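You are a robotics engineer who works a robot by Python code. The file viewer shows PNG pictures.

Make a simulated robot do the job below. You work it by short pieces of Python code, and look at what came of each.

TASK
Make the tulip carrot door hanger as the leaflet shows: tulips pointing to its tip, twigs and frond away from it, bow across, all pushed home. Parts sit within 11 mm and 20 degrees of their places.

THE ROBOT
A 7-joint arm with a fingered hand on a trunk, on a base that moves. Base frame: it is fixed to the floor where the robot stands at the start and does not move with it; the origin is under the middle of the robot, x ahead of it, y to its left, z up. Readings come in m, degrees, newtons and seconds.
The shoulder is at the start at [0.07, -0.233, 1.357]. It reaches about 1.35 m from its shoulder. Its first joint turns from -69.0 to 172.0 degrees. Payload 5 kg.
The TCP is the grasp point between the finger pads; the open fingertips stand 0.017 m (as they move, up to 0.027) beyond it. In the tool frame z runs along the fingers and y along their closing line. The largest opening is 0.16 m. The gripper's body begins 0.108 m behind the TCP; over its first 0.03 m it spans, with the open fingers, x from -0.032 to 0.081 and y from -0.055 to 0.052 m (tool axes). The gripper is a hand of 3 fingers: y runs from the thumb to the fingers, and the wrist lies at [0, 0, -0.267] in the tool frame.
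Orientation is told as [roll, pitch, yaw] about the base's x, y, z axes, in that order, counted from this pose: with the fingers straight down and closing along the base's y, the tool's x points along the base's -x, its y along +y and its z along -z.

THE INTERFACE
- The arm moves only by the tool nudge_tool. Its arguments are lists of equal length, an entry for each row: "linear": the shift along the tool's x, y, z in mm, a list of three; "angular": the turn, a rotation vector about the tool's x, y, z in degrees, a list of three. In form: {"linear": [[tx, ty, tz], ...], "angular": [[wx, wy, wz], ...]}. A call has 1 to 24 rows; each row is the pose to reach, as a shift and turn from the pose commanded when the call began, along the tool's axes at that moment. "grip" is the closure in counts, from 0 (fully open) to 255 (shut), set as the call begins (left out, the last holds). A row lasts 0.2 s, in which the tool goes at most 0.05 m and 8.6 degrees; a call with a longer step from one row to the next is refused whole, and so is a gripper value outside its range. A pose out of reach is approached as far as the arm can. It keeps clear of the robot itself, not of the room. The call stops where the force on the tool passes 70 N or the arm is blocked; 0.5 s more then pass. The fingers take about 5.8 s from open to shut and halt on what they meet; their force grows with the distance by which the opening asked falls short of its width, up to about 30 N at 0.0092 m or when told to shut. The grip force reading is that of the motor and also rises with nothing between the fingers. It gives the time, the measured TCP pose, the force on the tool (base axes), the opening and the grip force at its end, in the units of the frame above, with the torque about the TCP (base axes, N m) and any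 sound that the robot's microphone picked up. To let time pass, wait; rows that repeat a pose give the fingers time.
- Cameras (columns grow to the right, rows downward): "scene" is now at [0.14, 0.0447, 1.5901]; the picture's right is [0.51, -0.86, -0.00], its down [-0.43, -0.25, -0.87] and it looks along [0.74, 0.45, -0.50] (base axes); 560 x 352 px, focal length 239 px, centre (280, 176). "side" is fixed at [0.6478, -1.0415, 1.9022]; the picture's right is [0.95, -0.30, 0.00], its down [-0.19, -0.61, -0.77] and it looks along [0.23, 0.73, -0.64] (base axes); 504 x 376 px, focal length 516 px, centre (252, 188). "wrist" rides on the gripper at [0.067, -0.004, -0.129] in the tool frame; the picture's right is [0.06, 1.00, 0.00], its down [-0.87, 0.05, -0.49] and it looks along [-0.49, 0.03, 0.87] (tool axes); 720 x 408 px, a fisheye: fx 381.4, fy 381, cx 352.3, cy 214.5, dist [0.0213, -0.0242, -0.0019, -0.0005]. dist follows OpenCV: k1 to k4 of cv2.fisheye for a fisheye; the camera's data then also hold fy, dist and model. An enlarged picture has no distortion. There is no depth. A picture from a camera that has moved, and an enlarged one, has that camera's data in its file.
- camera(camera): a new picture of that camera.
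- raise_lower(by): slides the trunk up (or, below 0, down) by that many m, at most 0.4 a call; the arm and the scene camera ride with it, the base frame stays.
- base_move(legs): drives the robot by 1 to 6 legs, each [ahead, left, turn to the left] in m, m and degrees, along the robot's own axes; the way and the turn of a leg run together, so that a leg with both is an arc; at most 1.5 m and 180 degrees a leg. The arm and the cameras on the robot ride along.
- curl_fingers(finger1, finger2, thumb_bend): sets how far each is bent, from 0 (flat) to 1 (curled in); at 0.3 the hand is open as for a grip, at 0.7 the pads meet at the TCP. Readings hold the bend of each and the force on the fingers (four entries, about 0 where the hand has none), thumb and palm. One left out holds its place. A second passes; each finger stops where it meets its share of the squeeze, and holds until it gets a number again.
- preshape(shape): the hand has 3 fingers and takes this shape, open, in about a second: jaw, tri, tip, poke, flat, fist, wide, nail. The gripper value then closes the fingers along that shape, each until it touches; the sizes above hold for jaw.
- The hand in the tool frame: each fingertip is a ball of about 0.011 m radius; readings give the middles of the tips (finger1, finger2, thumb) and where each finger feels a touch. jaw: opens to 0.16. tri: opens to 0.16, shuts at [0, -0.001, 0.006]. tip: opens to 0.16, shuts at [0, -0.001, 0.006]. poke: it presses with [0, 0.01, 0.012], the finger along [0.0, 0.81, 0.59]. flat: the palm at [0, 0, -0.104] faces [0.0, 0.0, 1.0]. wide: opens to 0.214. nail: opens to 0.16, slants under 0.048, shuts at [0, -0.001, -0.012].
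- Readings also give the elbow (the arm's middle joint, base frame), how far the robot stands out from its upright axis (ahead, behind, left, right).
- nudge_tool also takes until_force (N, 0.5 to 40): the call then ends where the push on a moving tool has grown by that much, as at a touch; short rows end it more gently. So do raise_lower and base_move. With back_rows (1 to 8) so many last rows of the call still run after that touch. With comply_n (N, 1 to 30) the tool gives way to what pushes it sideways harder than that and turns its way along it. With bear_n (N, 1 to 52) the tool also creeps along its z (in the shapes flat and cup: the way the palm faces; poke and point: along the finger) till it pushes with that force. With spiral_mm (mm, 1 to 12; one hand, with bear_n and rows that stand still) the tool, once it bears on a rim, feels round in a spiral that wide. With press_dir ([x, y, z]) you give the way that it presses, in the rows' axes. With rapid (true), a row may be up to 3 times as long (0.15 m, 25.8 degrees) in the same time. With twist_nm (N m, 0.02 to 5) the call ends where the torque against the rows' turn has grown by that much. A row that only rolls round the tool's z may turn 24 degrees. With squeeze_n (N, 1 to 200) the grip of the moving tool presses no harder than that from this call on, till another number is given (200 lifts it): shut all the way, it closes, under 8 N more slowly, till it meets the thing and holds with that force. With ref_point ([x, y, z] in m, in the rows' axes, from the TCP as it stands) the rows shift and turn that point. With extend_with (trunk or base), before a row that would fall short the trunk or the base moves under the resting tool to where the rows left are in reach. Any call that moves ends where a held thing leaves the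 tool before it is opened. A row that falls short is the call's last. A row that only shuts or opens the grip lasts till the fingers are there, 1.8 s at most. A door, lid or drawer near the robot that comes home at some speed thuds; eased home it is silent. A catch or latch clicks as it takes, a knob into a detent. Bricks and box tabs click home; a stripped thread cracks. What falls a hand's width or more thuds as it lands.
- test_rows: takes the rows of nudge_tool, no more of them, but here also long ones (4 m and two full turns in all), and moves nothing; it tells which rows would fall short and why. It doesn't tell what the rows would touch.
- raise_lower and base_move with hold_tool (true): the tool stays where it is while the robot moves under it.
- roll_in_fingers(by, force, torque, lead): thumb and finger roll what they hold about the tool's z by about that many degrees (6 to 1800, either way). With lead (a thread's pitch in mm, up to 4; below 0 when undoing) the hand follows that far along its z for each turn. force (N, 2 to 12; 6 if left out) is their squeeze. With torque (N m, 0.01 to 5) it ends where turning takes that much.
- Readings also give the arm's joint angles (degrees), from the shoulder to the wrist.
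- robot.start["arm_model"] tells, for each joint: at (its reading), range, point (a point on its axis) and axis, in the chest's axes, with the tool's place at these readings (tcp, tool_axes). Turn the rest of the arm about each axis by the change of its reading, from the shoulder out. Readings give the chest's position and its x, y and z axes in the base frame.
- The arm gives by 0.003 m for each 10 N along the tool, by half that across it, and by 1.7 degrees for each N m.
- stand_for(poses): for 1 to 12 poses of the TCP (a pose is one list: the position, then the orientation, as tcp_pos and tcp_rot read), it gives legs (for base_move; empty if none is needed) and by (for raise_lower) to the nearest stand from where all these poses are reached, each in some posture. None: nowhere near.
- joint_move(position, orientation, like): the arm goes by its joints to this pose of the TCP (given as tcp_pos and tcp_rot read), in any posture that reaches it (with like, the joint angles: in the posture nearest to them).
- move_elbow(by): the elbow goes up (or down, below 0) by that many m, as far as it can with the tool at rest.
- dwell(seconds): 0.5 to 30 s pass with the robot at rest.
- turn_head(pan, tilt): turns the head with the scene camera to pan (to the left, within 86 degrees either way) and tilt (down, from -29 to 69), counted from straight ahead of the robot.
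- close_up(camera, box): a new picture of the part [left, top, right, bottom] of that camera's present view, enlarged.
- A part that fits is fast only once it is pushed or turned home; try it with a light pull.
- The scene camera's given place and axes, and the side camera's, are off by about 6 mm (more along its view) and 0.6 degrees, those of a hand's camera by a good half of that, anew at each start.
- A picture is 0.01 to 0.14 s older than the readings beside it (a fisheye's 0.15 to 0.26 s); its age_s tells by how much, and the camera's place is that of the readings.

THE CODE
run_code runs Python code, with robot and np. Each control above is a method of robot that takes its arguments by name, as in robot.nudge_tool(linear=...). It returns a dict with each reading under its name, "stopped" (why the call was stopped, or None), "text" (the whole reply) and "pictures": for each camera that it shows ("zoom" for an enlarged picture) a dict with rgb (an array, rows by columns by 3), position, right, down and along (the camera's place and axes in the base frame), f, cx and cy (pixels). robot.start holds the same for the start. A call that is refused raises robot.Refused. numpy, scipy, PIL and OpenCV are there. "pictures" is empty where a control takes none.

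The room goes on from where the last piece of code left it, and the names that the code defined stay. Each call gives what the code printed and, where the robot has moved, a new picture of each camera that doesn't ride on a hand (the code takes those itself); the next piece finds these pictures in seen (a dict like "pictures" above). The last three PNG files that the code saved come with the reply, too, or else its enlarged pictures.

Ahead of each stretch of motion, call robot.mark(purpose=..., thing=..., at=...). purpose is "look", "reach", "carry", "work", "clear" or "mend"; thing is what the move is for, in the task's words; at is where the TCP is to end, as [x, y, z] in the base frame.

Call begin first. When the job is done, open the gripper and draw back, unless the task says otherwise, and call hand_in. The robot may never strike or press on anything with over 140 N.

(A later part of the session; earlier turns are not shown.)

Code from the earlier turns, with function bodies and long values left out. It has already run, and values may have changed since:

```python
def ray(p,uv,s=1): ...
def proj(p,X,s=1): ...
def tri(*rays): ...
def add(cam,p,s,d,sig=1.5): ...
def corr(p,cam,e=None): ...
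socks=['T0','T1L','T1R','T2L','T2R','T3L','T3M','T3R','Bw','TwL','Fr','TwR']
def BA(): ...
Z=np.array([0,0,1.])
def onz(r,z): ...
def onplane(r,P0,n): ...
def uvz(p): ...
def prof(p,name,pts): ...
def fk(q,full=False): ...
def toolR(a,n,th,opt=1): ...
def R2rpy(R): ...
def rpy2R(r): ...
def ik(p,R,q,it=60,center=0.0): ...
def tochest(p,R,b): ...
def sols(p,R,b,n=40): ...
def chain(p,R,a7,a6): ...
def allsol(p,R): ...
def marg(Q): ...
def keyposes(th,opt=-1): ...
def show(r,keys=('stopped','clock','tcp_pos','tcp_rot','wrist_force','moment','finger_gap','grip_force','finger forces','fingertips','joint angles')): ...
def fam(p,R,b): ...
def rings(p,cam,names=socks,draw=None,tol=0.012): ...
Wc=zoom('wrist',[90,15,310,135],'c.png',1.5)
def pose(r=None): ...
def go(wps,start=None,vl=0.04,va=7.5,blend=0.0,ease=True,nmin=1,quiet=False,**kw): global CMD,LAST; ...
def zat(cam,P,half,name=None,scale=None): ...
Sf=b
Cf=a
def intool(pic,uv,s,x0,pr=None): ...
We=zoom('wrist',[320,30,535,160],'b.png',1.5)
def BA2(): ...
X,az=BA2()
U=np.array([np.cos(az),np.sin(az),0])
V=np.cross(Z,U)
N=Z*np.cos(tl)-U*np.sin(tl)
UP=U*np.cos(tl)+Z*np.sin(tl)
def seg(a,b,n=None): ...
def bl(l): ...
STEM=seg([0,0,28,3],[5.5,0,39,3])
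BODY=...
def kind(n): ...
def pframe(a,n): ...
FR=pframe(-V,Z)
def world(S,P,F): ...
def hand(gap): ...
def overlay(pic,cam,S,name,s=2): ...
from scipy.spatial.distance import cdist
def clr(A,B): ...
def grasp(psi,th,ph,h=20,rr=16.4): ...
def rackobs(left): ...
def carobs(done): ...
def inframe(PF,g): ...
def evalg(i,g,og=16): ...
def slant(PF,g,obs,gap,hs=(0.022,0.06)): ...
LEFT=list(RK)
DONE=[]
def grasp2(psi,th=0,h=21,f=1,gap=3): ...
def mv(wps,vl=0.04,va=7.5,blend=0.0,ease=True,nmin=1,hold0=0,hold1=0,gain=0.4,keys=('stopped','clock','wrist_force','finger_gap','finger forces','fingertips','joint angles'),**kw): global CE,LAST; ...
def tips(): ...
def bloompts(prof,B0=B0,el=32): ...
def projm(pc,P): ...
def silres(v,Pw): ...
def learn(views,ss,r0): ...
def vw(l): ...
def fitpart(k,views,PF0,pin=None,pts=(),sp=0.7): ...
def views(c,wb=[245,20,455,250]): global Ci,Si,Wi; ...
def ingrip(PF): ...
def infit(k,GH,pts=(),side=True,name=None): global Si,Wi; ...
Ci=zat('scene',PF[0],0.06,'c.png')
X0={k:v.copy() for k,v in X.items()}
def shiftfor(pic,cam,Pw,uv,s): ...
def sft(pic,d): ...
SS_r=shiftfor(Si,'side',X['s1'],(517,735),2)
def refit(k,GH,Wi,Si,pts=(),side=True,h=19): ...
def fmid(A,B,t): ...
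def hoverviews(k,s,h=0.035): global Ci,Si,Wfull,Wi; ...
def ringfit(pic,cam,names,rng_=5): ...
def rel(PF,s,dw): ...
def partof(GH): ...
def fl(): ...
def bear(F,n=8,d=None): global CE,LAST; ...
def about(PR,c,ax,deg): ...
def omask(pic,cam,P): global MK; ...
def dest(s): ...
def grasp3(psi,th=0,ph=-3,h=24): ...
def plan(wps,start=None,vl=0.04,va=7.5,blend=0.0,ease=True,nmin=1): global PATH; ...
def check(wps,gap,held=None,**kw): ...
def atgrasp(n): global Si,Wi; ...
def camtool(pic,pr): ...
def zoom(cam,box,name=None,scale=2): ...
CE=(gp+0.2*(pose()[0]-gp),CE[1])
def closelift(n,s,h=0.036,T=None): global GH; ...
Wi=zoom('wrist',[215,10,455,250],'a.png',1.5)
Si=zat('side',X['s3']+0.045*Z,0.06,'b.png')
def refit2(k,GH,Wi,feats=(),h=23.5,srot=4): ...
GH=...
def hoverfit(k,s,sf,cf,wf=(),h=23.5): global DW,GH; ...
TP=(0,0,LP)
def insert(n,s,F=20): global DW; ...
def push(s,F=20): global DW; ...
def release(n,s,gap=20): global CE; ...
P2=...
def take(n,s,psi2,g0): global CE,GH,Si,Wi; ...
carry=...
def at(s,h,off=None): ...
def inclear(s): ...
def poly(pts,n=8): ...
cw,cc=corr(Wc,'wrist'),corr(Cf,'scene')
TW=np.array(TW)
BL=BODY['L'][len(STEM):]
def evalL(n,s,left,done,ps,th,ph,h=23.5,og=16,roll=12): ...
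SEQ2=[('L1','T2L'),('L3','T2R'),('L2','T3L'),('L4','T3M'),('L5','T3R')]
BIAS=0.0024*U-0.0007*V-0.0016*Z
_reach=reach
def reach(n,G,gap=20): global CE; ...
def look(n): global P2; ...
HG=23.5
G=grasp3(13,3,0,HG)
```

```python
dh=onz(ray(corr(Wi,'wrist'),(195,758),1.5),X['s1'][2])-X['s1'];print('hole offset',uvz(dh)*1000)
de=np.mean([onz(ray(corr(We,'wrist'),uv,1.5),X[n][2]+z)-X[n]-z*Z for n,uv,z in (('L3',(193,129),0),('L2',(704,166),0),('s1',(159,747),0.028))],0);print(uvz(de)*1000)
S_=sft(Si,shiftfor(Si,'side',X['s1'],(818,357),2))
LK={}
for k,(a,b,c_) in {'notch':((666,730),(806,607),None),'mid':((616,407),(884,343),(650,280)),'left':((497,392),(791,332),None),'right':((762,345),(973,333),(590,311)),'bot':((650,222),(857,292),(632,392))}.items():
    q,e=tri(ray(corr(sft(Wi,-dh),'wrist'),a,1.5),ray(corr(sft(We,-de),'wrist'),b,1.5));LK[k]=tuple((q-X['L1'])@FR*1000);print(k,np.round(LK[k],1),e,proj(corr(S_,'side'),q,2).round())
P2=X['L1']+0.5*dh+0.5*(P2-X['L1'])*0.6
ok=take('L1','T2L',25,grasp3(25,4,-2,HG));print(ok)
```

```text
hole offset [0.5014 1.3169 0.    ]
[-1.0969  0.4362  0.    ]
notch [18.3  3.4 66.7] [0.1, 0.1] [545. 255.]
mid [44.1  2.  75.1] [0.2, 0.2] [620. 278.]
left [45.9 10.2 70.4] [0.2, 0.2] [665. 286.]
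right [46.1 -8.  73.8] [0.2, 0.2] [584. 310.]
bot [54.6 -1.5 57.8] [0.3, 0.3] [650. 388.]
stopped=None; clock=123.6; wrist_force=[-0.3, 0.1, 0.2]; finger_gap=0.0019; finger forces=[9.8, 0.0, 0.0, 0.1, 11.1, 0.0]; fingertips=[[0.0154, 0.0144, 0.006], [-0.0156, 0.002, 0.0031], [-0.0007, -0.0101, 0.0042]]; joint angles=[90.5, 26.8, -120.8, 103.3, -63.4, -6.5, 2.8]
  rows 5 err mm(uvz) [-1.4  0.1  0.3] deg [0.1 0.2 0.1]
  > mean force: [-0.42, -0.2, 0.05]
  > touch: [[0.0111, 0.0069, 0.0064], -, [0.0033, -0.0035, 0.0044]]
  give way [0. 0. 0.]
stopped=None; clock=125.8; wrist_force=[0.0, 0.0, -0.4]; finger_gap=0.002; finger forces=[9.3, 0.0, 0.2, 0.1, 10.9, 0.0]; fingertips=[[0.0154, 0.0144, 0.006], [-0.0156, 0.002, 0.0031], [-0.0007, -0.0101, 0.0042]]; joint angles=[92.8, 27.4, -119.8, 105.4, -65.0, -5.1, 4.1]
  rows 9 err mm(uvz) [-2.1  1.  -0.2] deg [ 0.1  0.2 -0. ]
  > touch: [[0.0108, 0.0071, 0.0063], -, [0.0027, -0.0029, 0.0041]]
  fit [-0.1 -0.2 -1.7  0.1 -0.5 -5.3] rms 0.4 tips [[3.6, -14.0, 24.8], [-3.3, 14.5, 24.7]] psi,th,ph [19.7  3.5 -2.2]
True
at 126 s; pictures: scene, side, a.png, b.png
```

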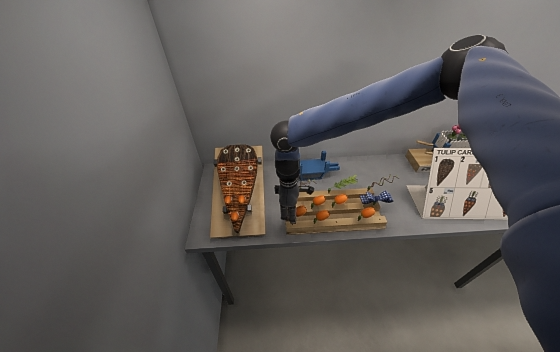

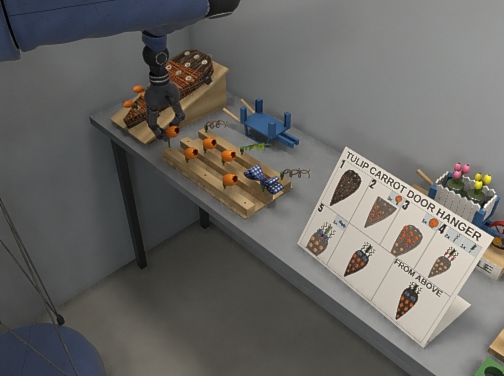

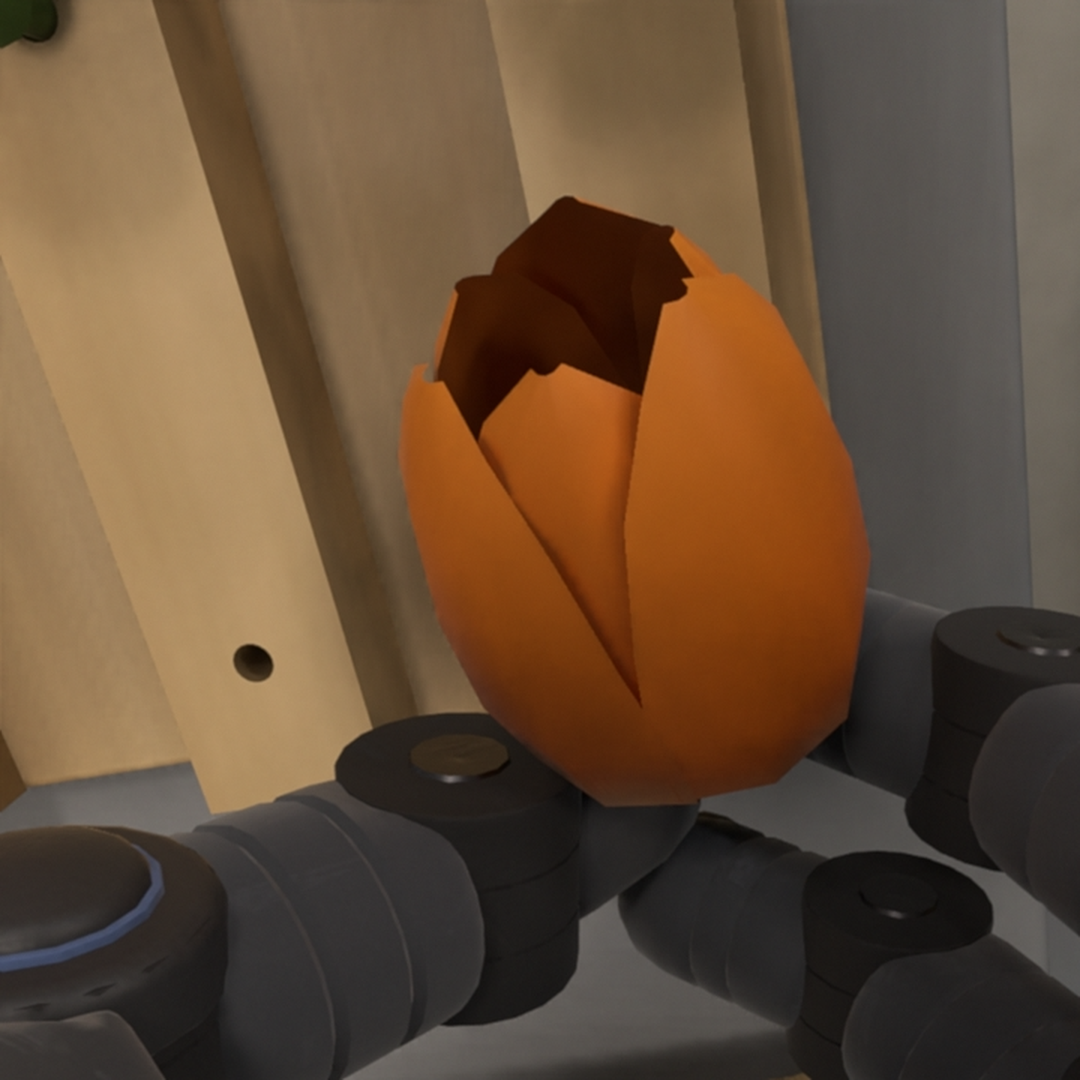

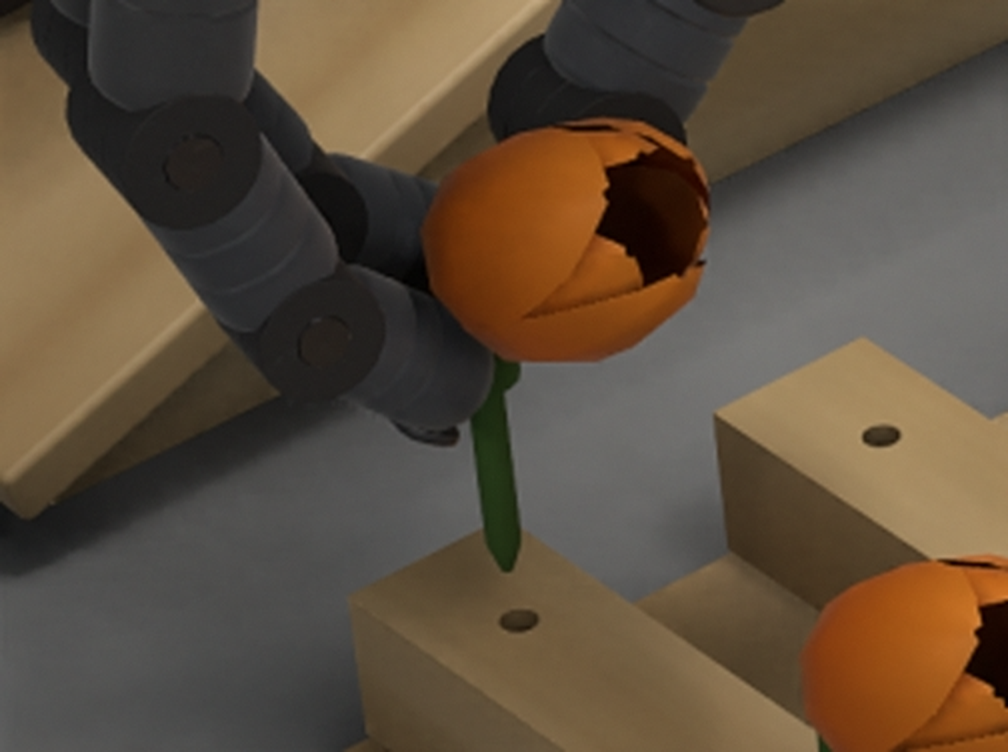

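```python
def lk(**kw): return [(uv,LK[k]) for k,uv in kw.items()]
S_=sft(Si,0.5*SS_r)
GH,PF=refit2('L',GH,Wi,[(S_,'side',(507,571),2,TP),(S_,'side',(491,430),2,'peg')]+[(Wi,'wrist',uv,1.5,q) for uv,q in lk(notch=(640,705),mid=(546,374),left=(430,380),right=(683,297),bot=(567,197))],h=24)
def hoverviews(k,s,h=0.035):
    global Wi,Si,Ci,Wfull
    Wi=zoom('wrist',[215,10,455,250] if k=='s' else [175,0,455,280],'a.png',1.5);Si=zat('side',X[s]+h*N,0.07,'b.png');Ci=zat('scene',X[s]+h*N,0.07,'c.png')
    Wfull=zoom('wrist',[148,0,556,408])
LEFT.remove('L1');DW=0.0016*UP-0.0007*V;YAW=0
if carry('L1','T2L',1.035): ringfit(Wfull,'wrist',socks)
```

```text
fit [-0.7  0.1  0.6 -0.8  1.7 -1.3 -1.2 -0.8 -1.5] rms 0.43 tips [[4.6, -14.0, 24.2], [-2.9, 14.3, 24.2]] psi,th,ph [18.6  4.9 -0.9]
  path clearance [62, 85, 107, 125, 111, 96, 82, 71, 54, 40, 31, 32, 41, 50, 40, 24, 15] every row is in reach
stopped=None; clock=129.9; wrist_force=[-0.4, 0.2, 0.8]; finger_gap=0.0002; finger forces=[9.6, 0.0, 0.0, 0.0, 12.2, 0.0]; fingertips=[[0.0151, 0.0125, 0.0075], [-0.0159, 0.0017, 0.0029], [-0.0001, -0.0108, 0.0049]]; joint angles=[91.6, 11.3, -104.1, 89.6, -71.7, -13.8, 100.5]
  rows 18 err mm(uvz) [-0.4 -1.2  2.3] deg [-0.2  0.  -0.1]
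  > touch: [[0.0103, 0.0073, 0.0058], -, [0.0013, -0.0046, 0.0046]]
  ring wrist ['T0', 'T1L', 'T1R', 'T2L', 'T2R', 'T3L', 'T3M', 'T3R', 'Bw', 'TwL', 'Fr', 'TwR'] up,v 1.75 0.5 peak 5.0
at 130 s; pictures: scene, side, a.png, b.png, c.png
```

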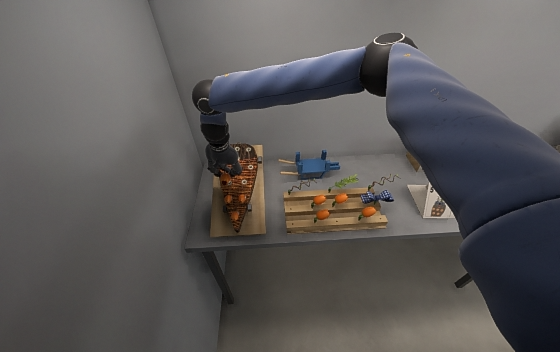

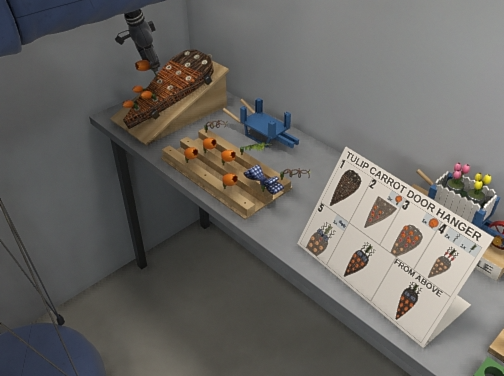

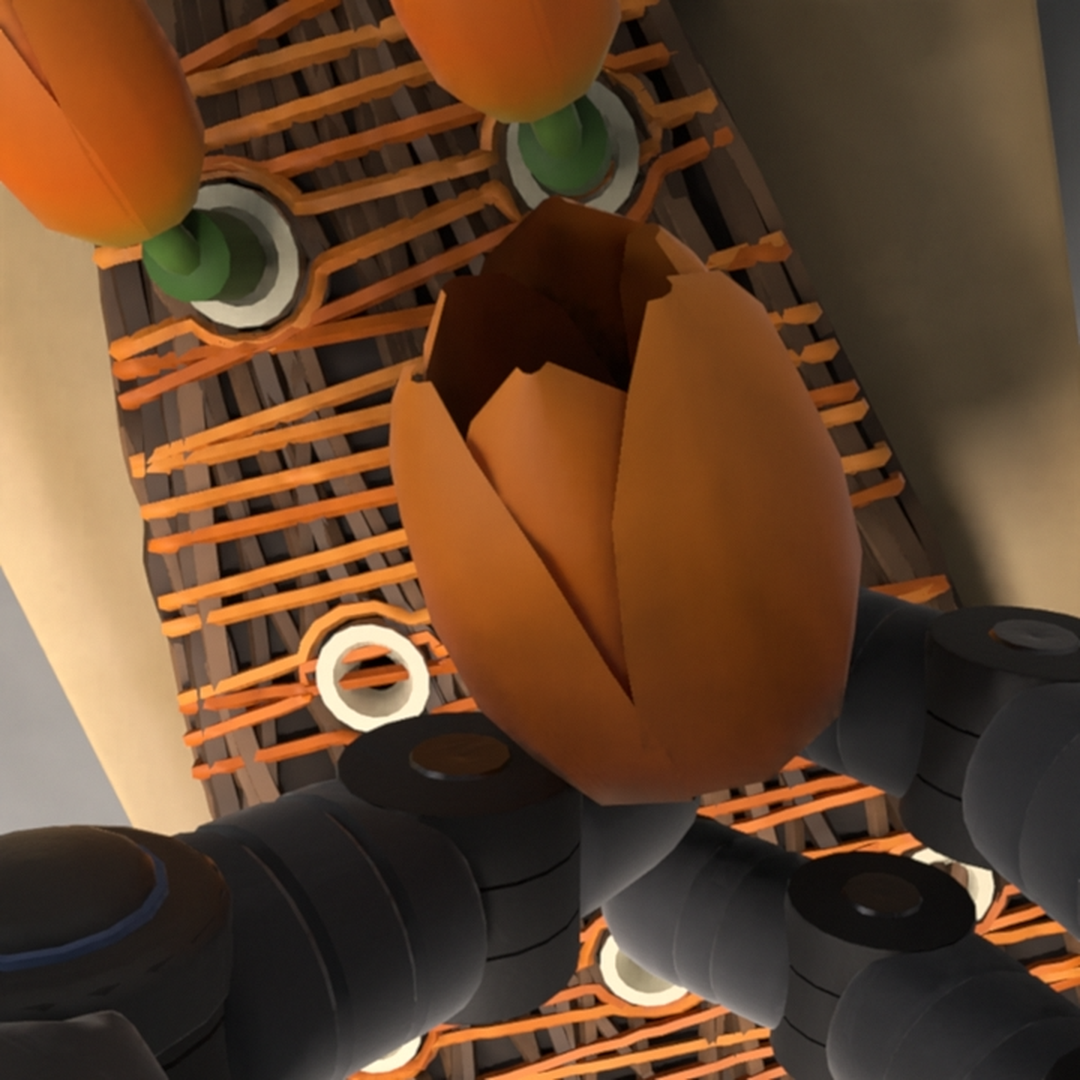

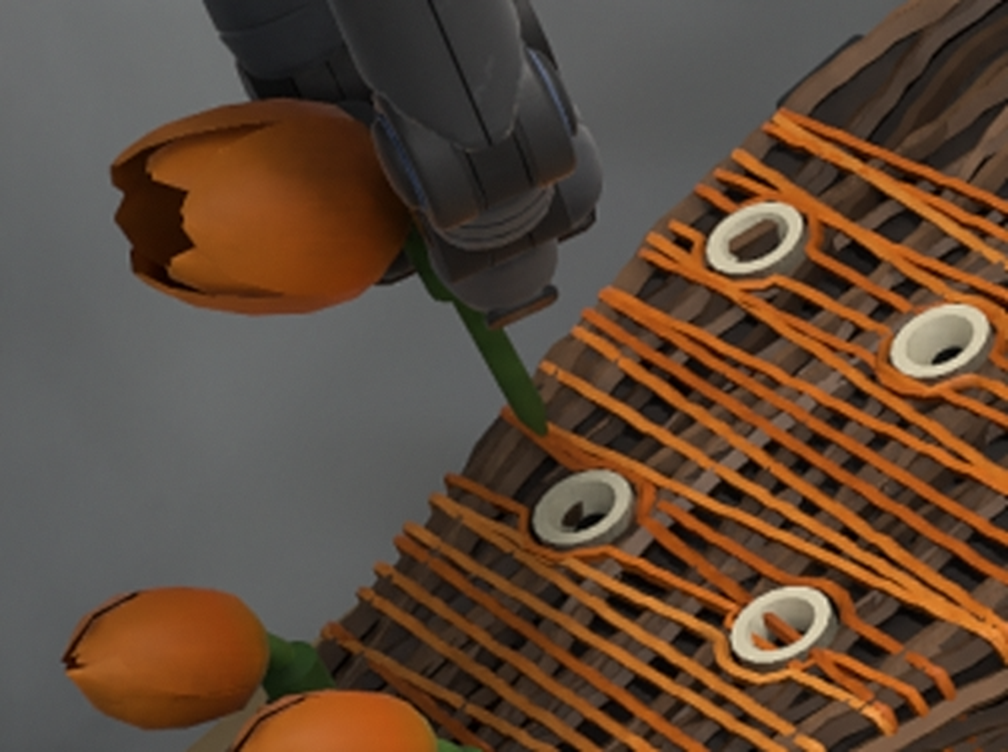

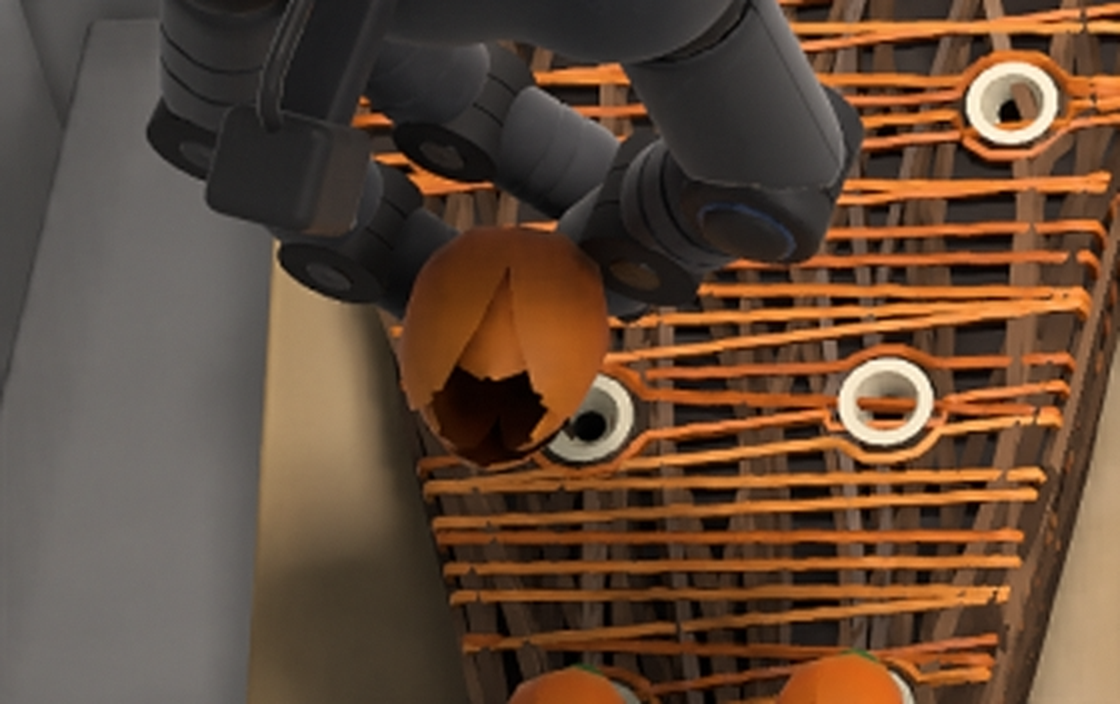

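```python
def hoverfit(k,s,sf,cf,wf=(),h=23.5):
    global GH,DW
    pr=0.0016*UP-0.0005*V
    dw=ringfit(Wfull,'wrist',socks);dw=0.7*dw+0.3*pr if np.linalg.norm(dw-pr)<0.003 else pr
    dc=ringfit(Ci,'scene',socks) if cf else 0
    S_=sft(Si,dw-0.0005*V);C_=sft(Ci,dw-dc)
    GH,PF=refit2(None if wf else k,GH,Wi,[(S_,'side',uv,2,q) for uv,q in sf]+[(C_,'scene',uv,2,q) for uv,q in cf]+[(Wi,'wrist',uv,1.5,q) for uv,q in wf],h=h)
    A=np.eye(3)*0.5;b=np.zeros(3)
    for nm,pic,fs in (('side',S_,sf),('scene',C_,cf)):
        fs=[f for f in fs if f[1]!='peg']
        for uv,q in fs:
            o,d=ray(corr(pic,nm),uv,2);e=PF[0]+PF[1]@np.array(q)/1000-o;e=-(e-d*(e@d));print('   seen minus fit',nm,np.round(q),np.round(np.array([e@UP,e@V,e@N])*1000,1))
            A+=(np.eye(3)-np.outer(d,d))/len(fs);b+=e/len(fs)
    e=np.linalg.solve(A,b);DW=dw-e;print('  DW',np.round(np.array([DW@UP,DW@V,DW@N])*1000,1));rel(PF,s,DW)
    return np.linalg.norm(e)<0.003
ok=hoverfit('L','T2L',[((543,433),TP),((481,330),'peg')],lk(notch=(510,268),mid=(492,378)),lk(notch=(634,704),mid=(531,372),left=(417,379),right=(668,293),bot=(556,197)),h=24)
if ok and inclear('T2L')>2: print(insert('L1','T2L',18));hoverviews('L','T2L',0.02)
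```

```text
ring wrist ['T0', 'T1L', 'T1R', 'T2L', 'T2R', 'T3L', 'T3M', 'T3R', 'Bw', 'TwL', 'Fr', 'TwR'] up,v 1.75 0.5 peak 5.0
  ring scene ['T0', 'T1L', 'T1R', 'T2L', 'T2R', 'T3L', 'T3M', 'T3R', 'Bw', 'TwL', 'Fr', 'TwR'] up,v -0.25 0.75 peak 4.6
  fit [ 0.2  0.2  0.8  0.6  0.6  1.2 -0.3  1.3  0.5  2.2 -0.7 -1. ] rms 0.49 tips [[4.6, -12.5, 22.0], [-2.0, 14.6, 22.6]] psi,th,ph [19.7  5.6 -1.2]
   seen minus fit side [  0   0 -30] [-0.9  1.6  1.5]
   seen minus fit scene [18.  3. 67.] [-0.6 -1.3 -0.5]
   seen minus fit scene [44.  2. 75.] [-0.4 -1.4 -0.5]
  DW [ 2.7  0.7 -1.4]
  point off socket (up,v,n) [-0.3 -3.  19.5] rot [0.3 0.6 1.3]
  yaw 0 clear on the way down [62.3, 59.2, 54.6, 51.3, 49.3, 48.8] opened 49.7
stopped=None; clock=132.5; wrist_force=[1.1, 0.1, -0.3]; finger_gap=0.0002; finger forces=[9.5, 0.0, 0.0, 0.0, 12.8, 0.0]; fingertips=[[0.0151, 0.0125, 0.0075], [-0.0159, 0.0017, 0.0029], [-0.0001, -0.0108, 0.0049]]; joint angles=[88.2, 10.6, -104.9, 84.8, -68.5, -15.1, 97.6]
  rows 11 err mm(uvz) [-0.8 -0.1 -0.4] deg [-0.1 -0.1  0.2]
  > touch: [[0.0113, 0.007, 0.006], -, [0.0017, -0.003, 0.0055]]
  force up,v,n [ 0.9 -0.4 -0.6] mean [ 0.9 -0.4 -0.6] moment [-0.01, -0.03, 0.03]
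  point off socket (up,v,n) [ -0.7  -0.  -30.1] rot [-0.1  0.2 -0.2]
stopped=stopped in row 9: the force on the tool changed by as much as was asked; the commanded pose now lies on the row's line, as far along as the tool got; clock=134.7; wrist_force=[-1.4, -3.7, 2.9]; finger_gap=0.0011; finger forces=[18.9, 0.0, 0.0, 0.1, 29.3, 0.0]; fingertips=[[0.0151, 0.0142, 0.0059], [-0.0149, -0.0012, 0.002], [0.0004, -0.0102, 0.0029]]; joint angles=[88.1, 10.5, -105.3, 84.2, -68.0, -14.8, 97.1]
  rows 9 err mm(uvz) [-3.5 -0.8 11.3] deg [-0.1 -0.   0.2]
  > touch: [[0.0121, 0.0063, 0.006], -, [0.0007, -0.0037, 0.0041]]
  > heard: snap
  > stopped in row 9: the force on the tool changed by as much as was asked; the commanded pose now lies on the row's line, as far along as the tool got
  force up,v,n [-1.7 -2.7  3.7] mean [-1.7 -2.7  3.7] moment [0.01, 0.08, 0.0]
  point off socket (up,v,n) [  0.6  -0.7 -37.2] rot [-0.1  0.1 -0.2]
True
at 135 s; pictures: scene, side, a.png, b.png, c.png
```

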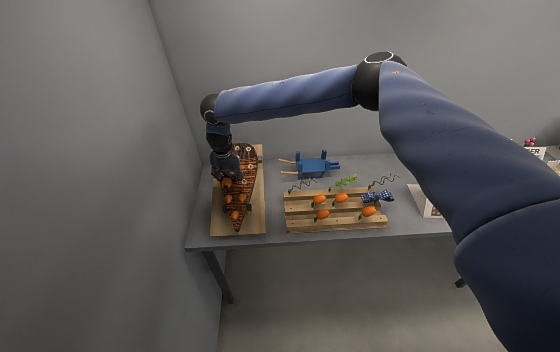

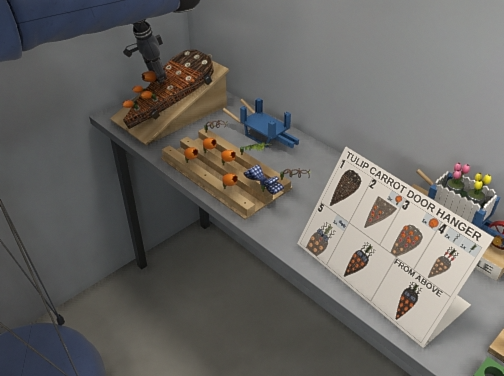

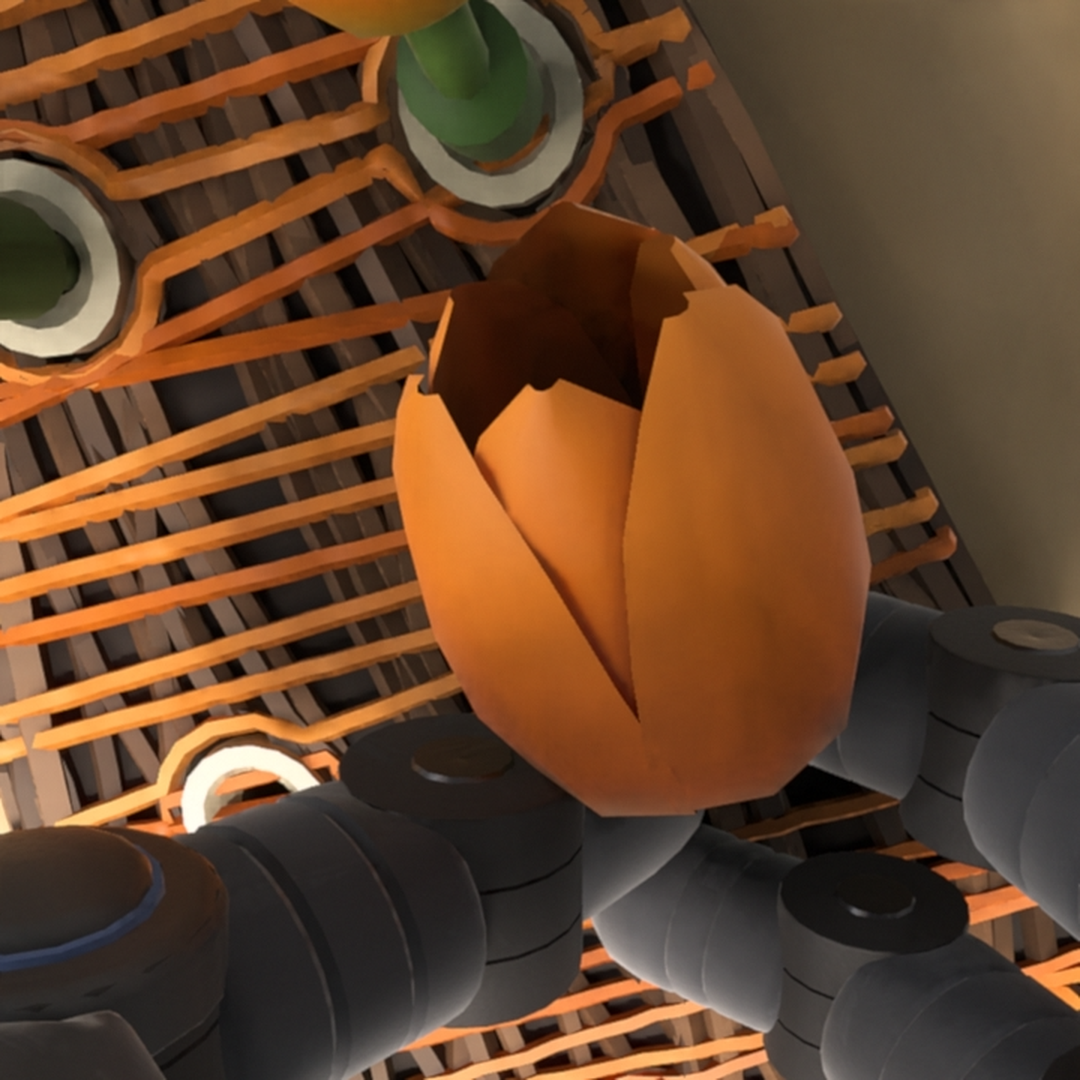

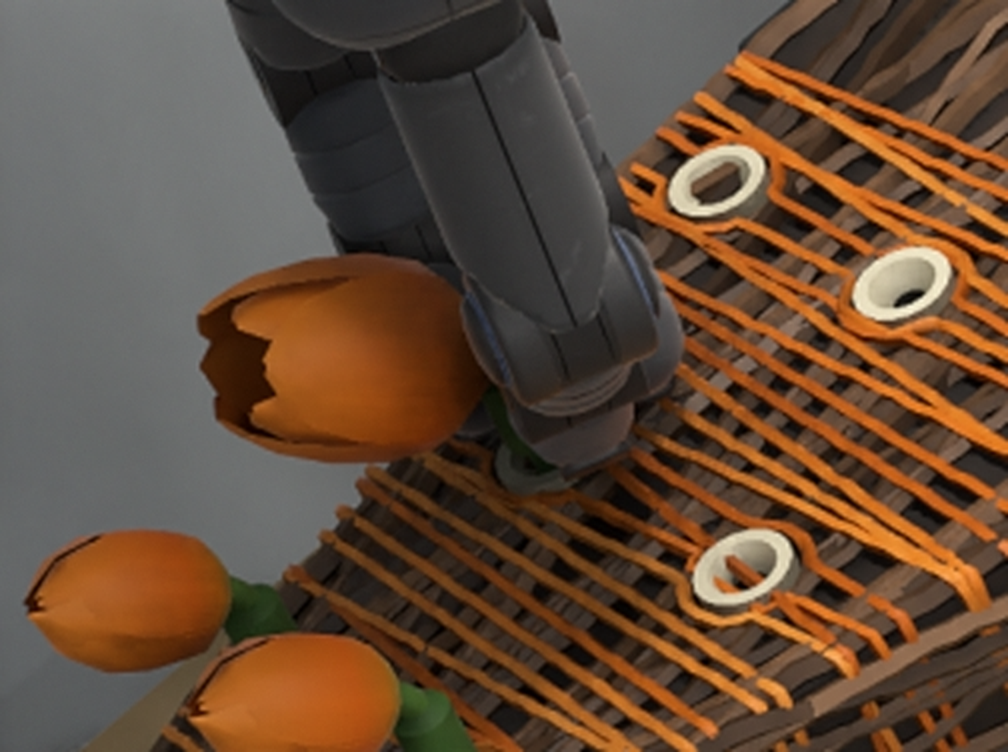

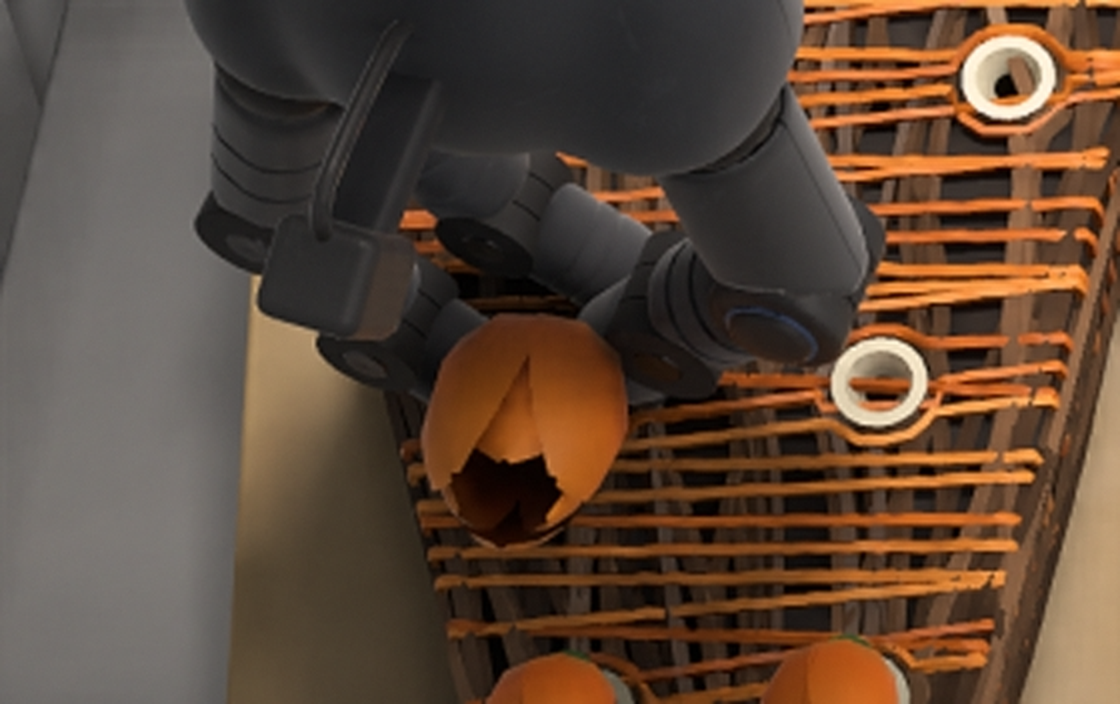

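```python
if release('L1','T2L',18):
    BIAS=0.0015*U-0.0005*V-0.0015*Z
    G=grasp3(16,4,0,HG)
    if reach('L4',G,18): look('L4')
```

```text
slant [[-31.0, -13.0, 22.0], [-31.0, -13.0, 60.0]] clear [2.6, 4.7, 21.4]
stopped=None; clock=138.5; wrist_force=[0.0, -0.3, -0.6]; finger_gap=0.0195; finger forces=[0.0, 0.0, 0.0, 0.1, 0.1, 0.0]; fingertips=[[0.0148, 0.0202, 0.0067], [-0.0152, 0.0189, 0.0071], [0.0, -0.021, 0.0052]]; joint angles=[91.9, 9.9, -102.8, 84.5, -71.7, -11.7, 98.3]
  rows 8 err mm(uvz) [-0.9 -1.2 -1.6] deg [-0.1 -0.1 -0. ]
  slant [[-13.0, -13.0, 22.0], [-6.0, -28.0, 60.0]] clear [2.6, 3.4, 4.0]
  path clearance [33, 29, 41, 62, 85, 86, 94, 109, 89, 72, 59, 56, 39, 23, 13, 4, 4, 4, 5, 3] every row is in reach
stopped=None; clock=142.7; wrist_force=[0.9, -0.6, -0.6]; finger_gap=0.0195; finger forces=[0.0, 0.0, 0.0, 0.0, 0.0, 0.0]; fingertips=[[0.0148, 0.0202, 0.0067], [-0.0152, 0.0189, 0.0071], [0.0, -0.021, 0.0052]]; joint angles=[92.8, 39.2, -123.8, 96.1, -62.2, -2.3, -13.4]
  rows 20 err mm(uvz) [-1.3  0.2 -0.6] deg [-0.1  0.3 -0.1]
  part offset u,v [-0.1  0.3] rms 1.5650796844198975
to go [1.197  0.1356 0.6289]
at 143 s; pictures: scene, side, c.png, b.png, a.png
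```

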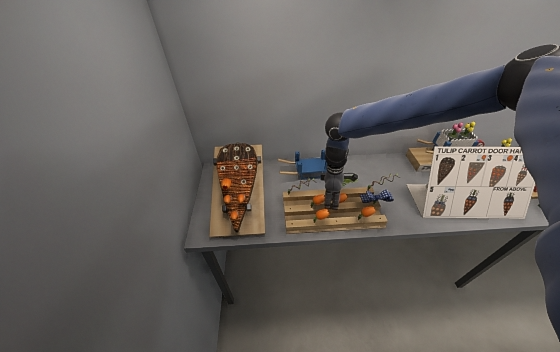

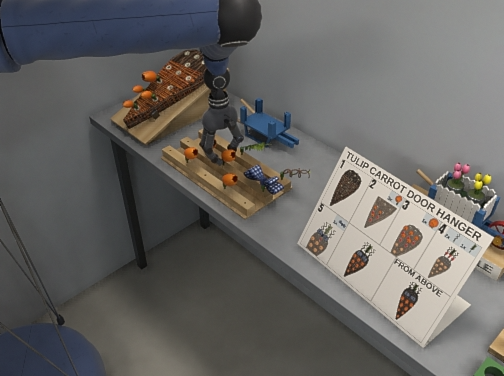

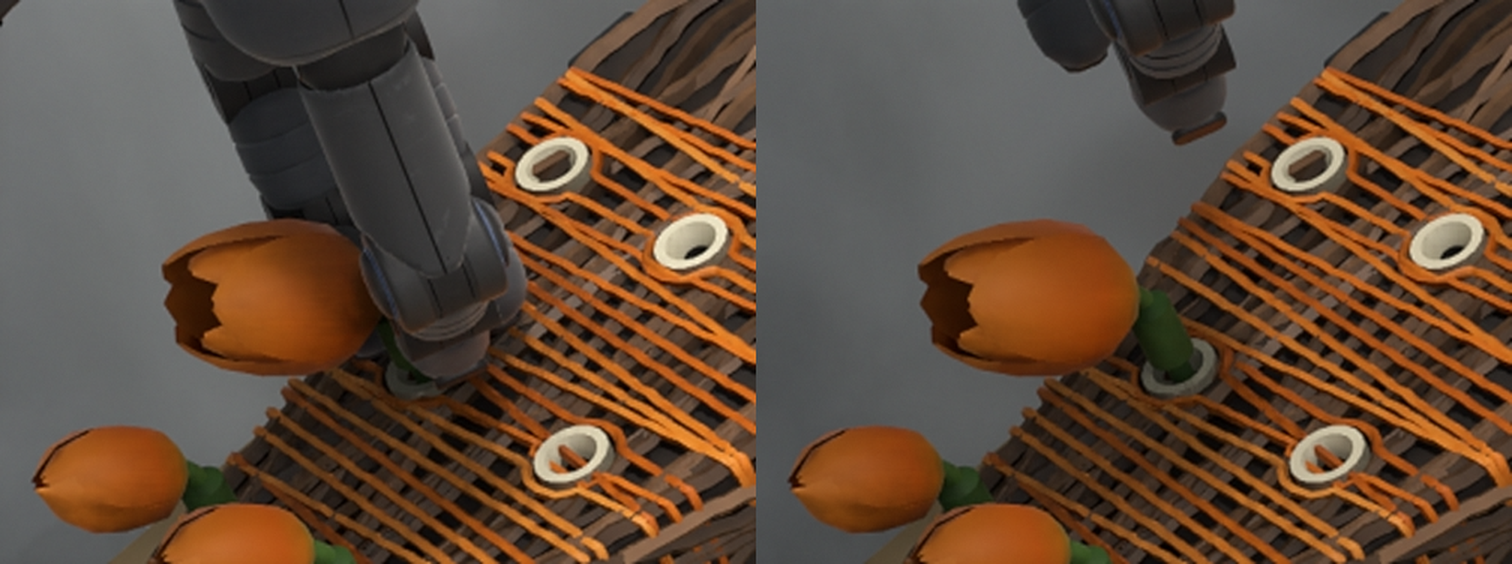

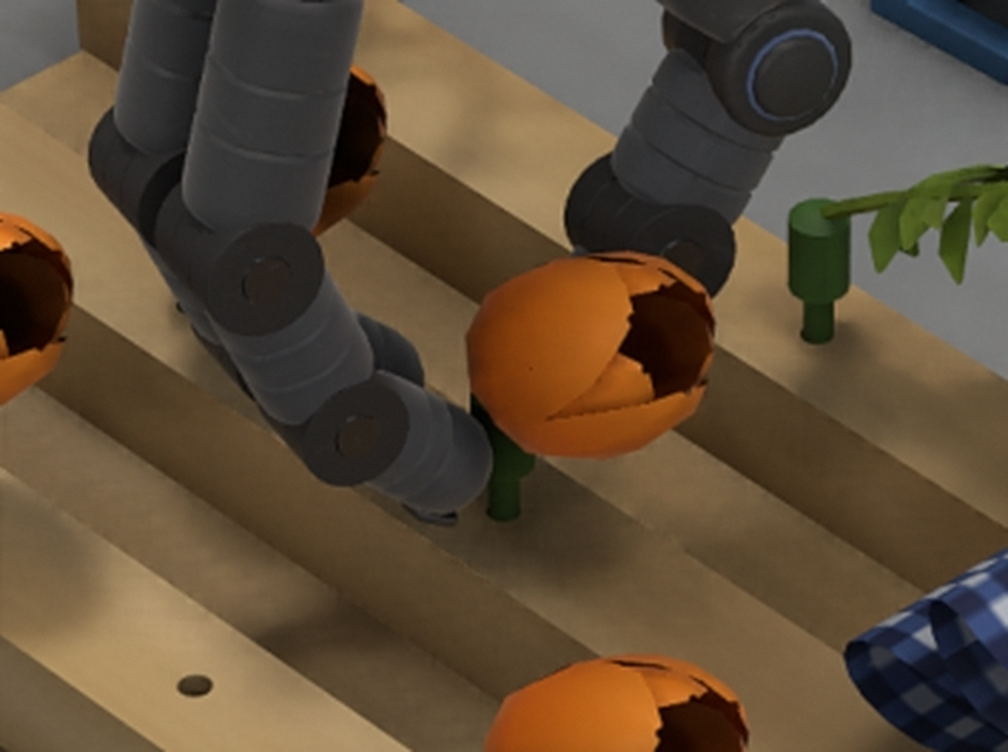

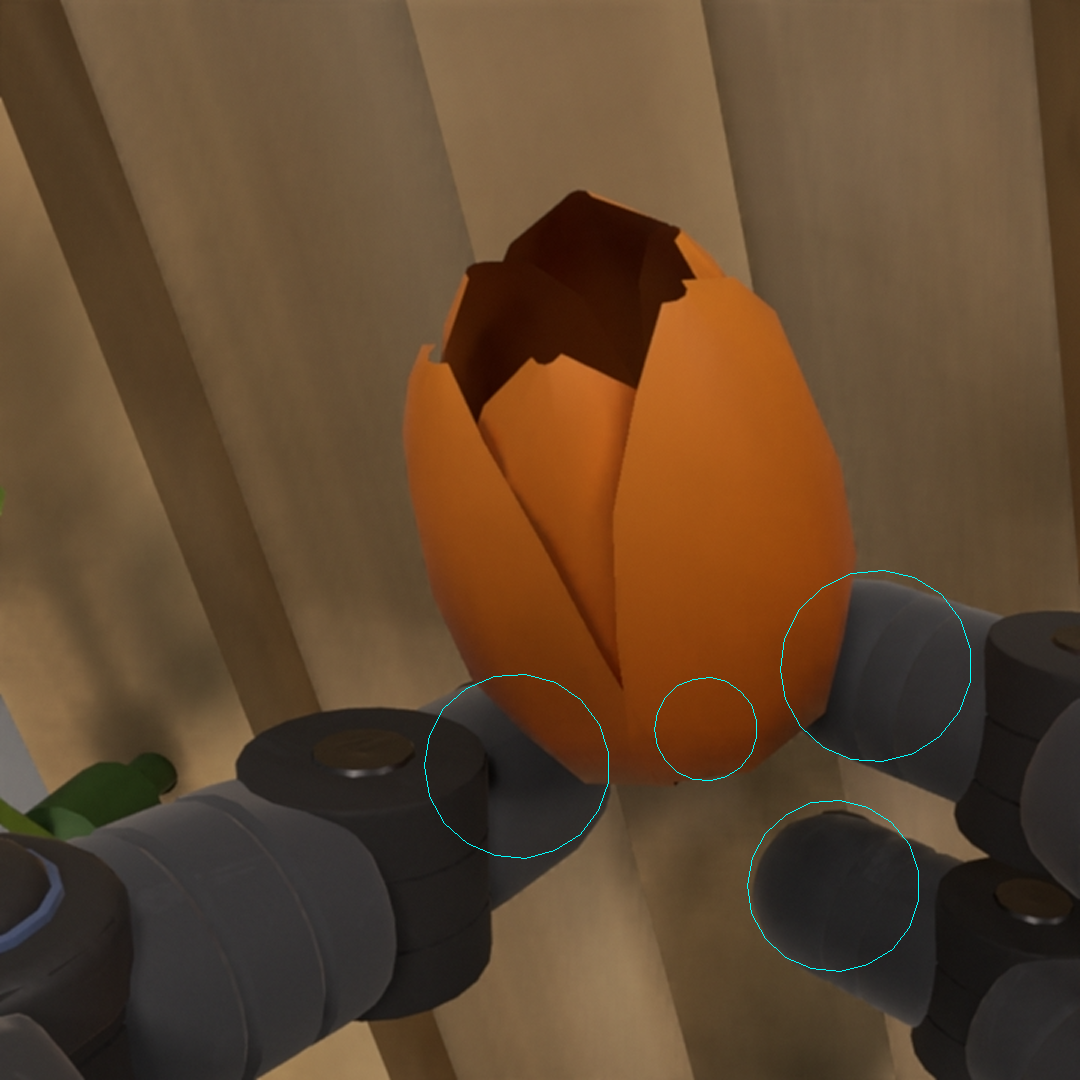

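```python
def holeoff(n,uv): d=onz(ray(corr(Wi,'wrist'),uv,1.5),X[n][2])-X[n];print('hole offset',np.round(uvz(d)*1000,1));return d
P2=0.5*P2+0.5*(X['L4']+holeoff('fr',(152,773)))
if take('L4','T2R',25,grasp3(24,5,-1.5,HG)):
    LEFT.remove('L4');DW=0.0018*UP-0.0005*V;YAW=0
    carry('L4','T2R',1.04)
```

```text
hole offset [-2.1 -1.4  0. ]
stopped=None; clock=144.2; wrist_force=[0.5, -1.5, 1.3]; finger_gap=0.0046; finger forces=[15.8, 0.0, 0.0, 0.0, 22.0, 0.0]; fingertips=[[0.0151, 0.0146, 0.0056], [-0.0153, 0.0018, 0.0023], [0.0001, -0.008, 0.0012]]; joint angles=[92.9, 39.4, -123.8, 96.1, -62.2, -2.4, -13.5]
  rows 5 err mm(uvz) [ 1.4 -0.6  0.7] deg [ 0.1  0.3 -0. ]
  > mean force: [-0.09, -0.28, -0.11]
  > touch: [[0.0099, 0.0104, 0.0045], -, [0.0003, 0.0009, 0.003]]
  give way [-0.1 -0.8  0. ]
stopped=None; clock=146.3; wrist_force=[-0.2, -0.6, 0.8]; finger_gap=0.0027; finger forces=[17.2, 0.0, 0.0, 0.0, 24.0, 0.0]; fingertips=[[0.0151, 0.0146, 0.0056], [-0.0143, 0.0026, 0.0023], [0.0006, -0.0075, 0.0026]]; joint angles=[95.3, 40.4, -122.7, 98.0, -64.7, -1.3, -12.9]
  rows 9 err mm(uvz) [2.2 0.3 1.3] deg [-0.1  0.2 -0.1]
  > touch: [[0.0104, 0.0094, 0.0043], -, [0.0001, -0.0004, 0.0025]]
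  fit [-0.5 -1.1 -1.1  0.2 -6.5  2.9] rms 0.67 tips [[2.0, -13.5, 24.5], [-0.9, 12.9, 26.0]] psi,th,ph [26.8 -0.8 -4.5]
  path clearance [6, 28, 33, 23, 25, 39, 48, 55, 62, 74, 90, 103, 84, 67, 54, 45, 37, 24, 15] every row is in reach
stopped=None; clock=150.6; wrist_force=[0.1, 0.1, -0.2]; finger_gap=0.001; finger forces=[18.7, 0.0, 0.1, 0.0, 25.9, 0.0]; fingertips=[[0.0151, 0.0146, 0.0056], [-0.0152, 0.002, 0.0029], [0.0006, -0.0075, 0.0026]]; joint angles=[91.7, 18.7, -105.0, 98.9, -69.3, -22.9, 109.6]
  rows 20 err mm(uvz) [1.2 0.2 1.5] deg [0.1 0.3 0.4]
  > touch: [[0.0103, 0.0104, 0.0047], -, [0.0002, -0.0012, 0.0034]]
at 151 s; pictures: scene, side, a.png, b.png, c.png
```

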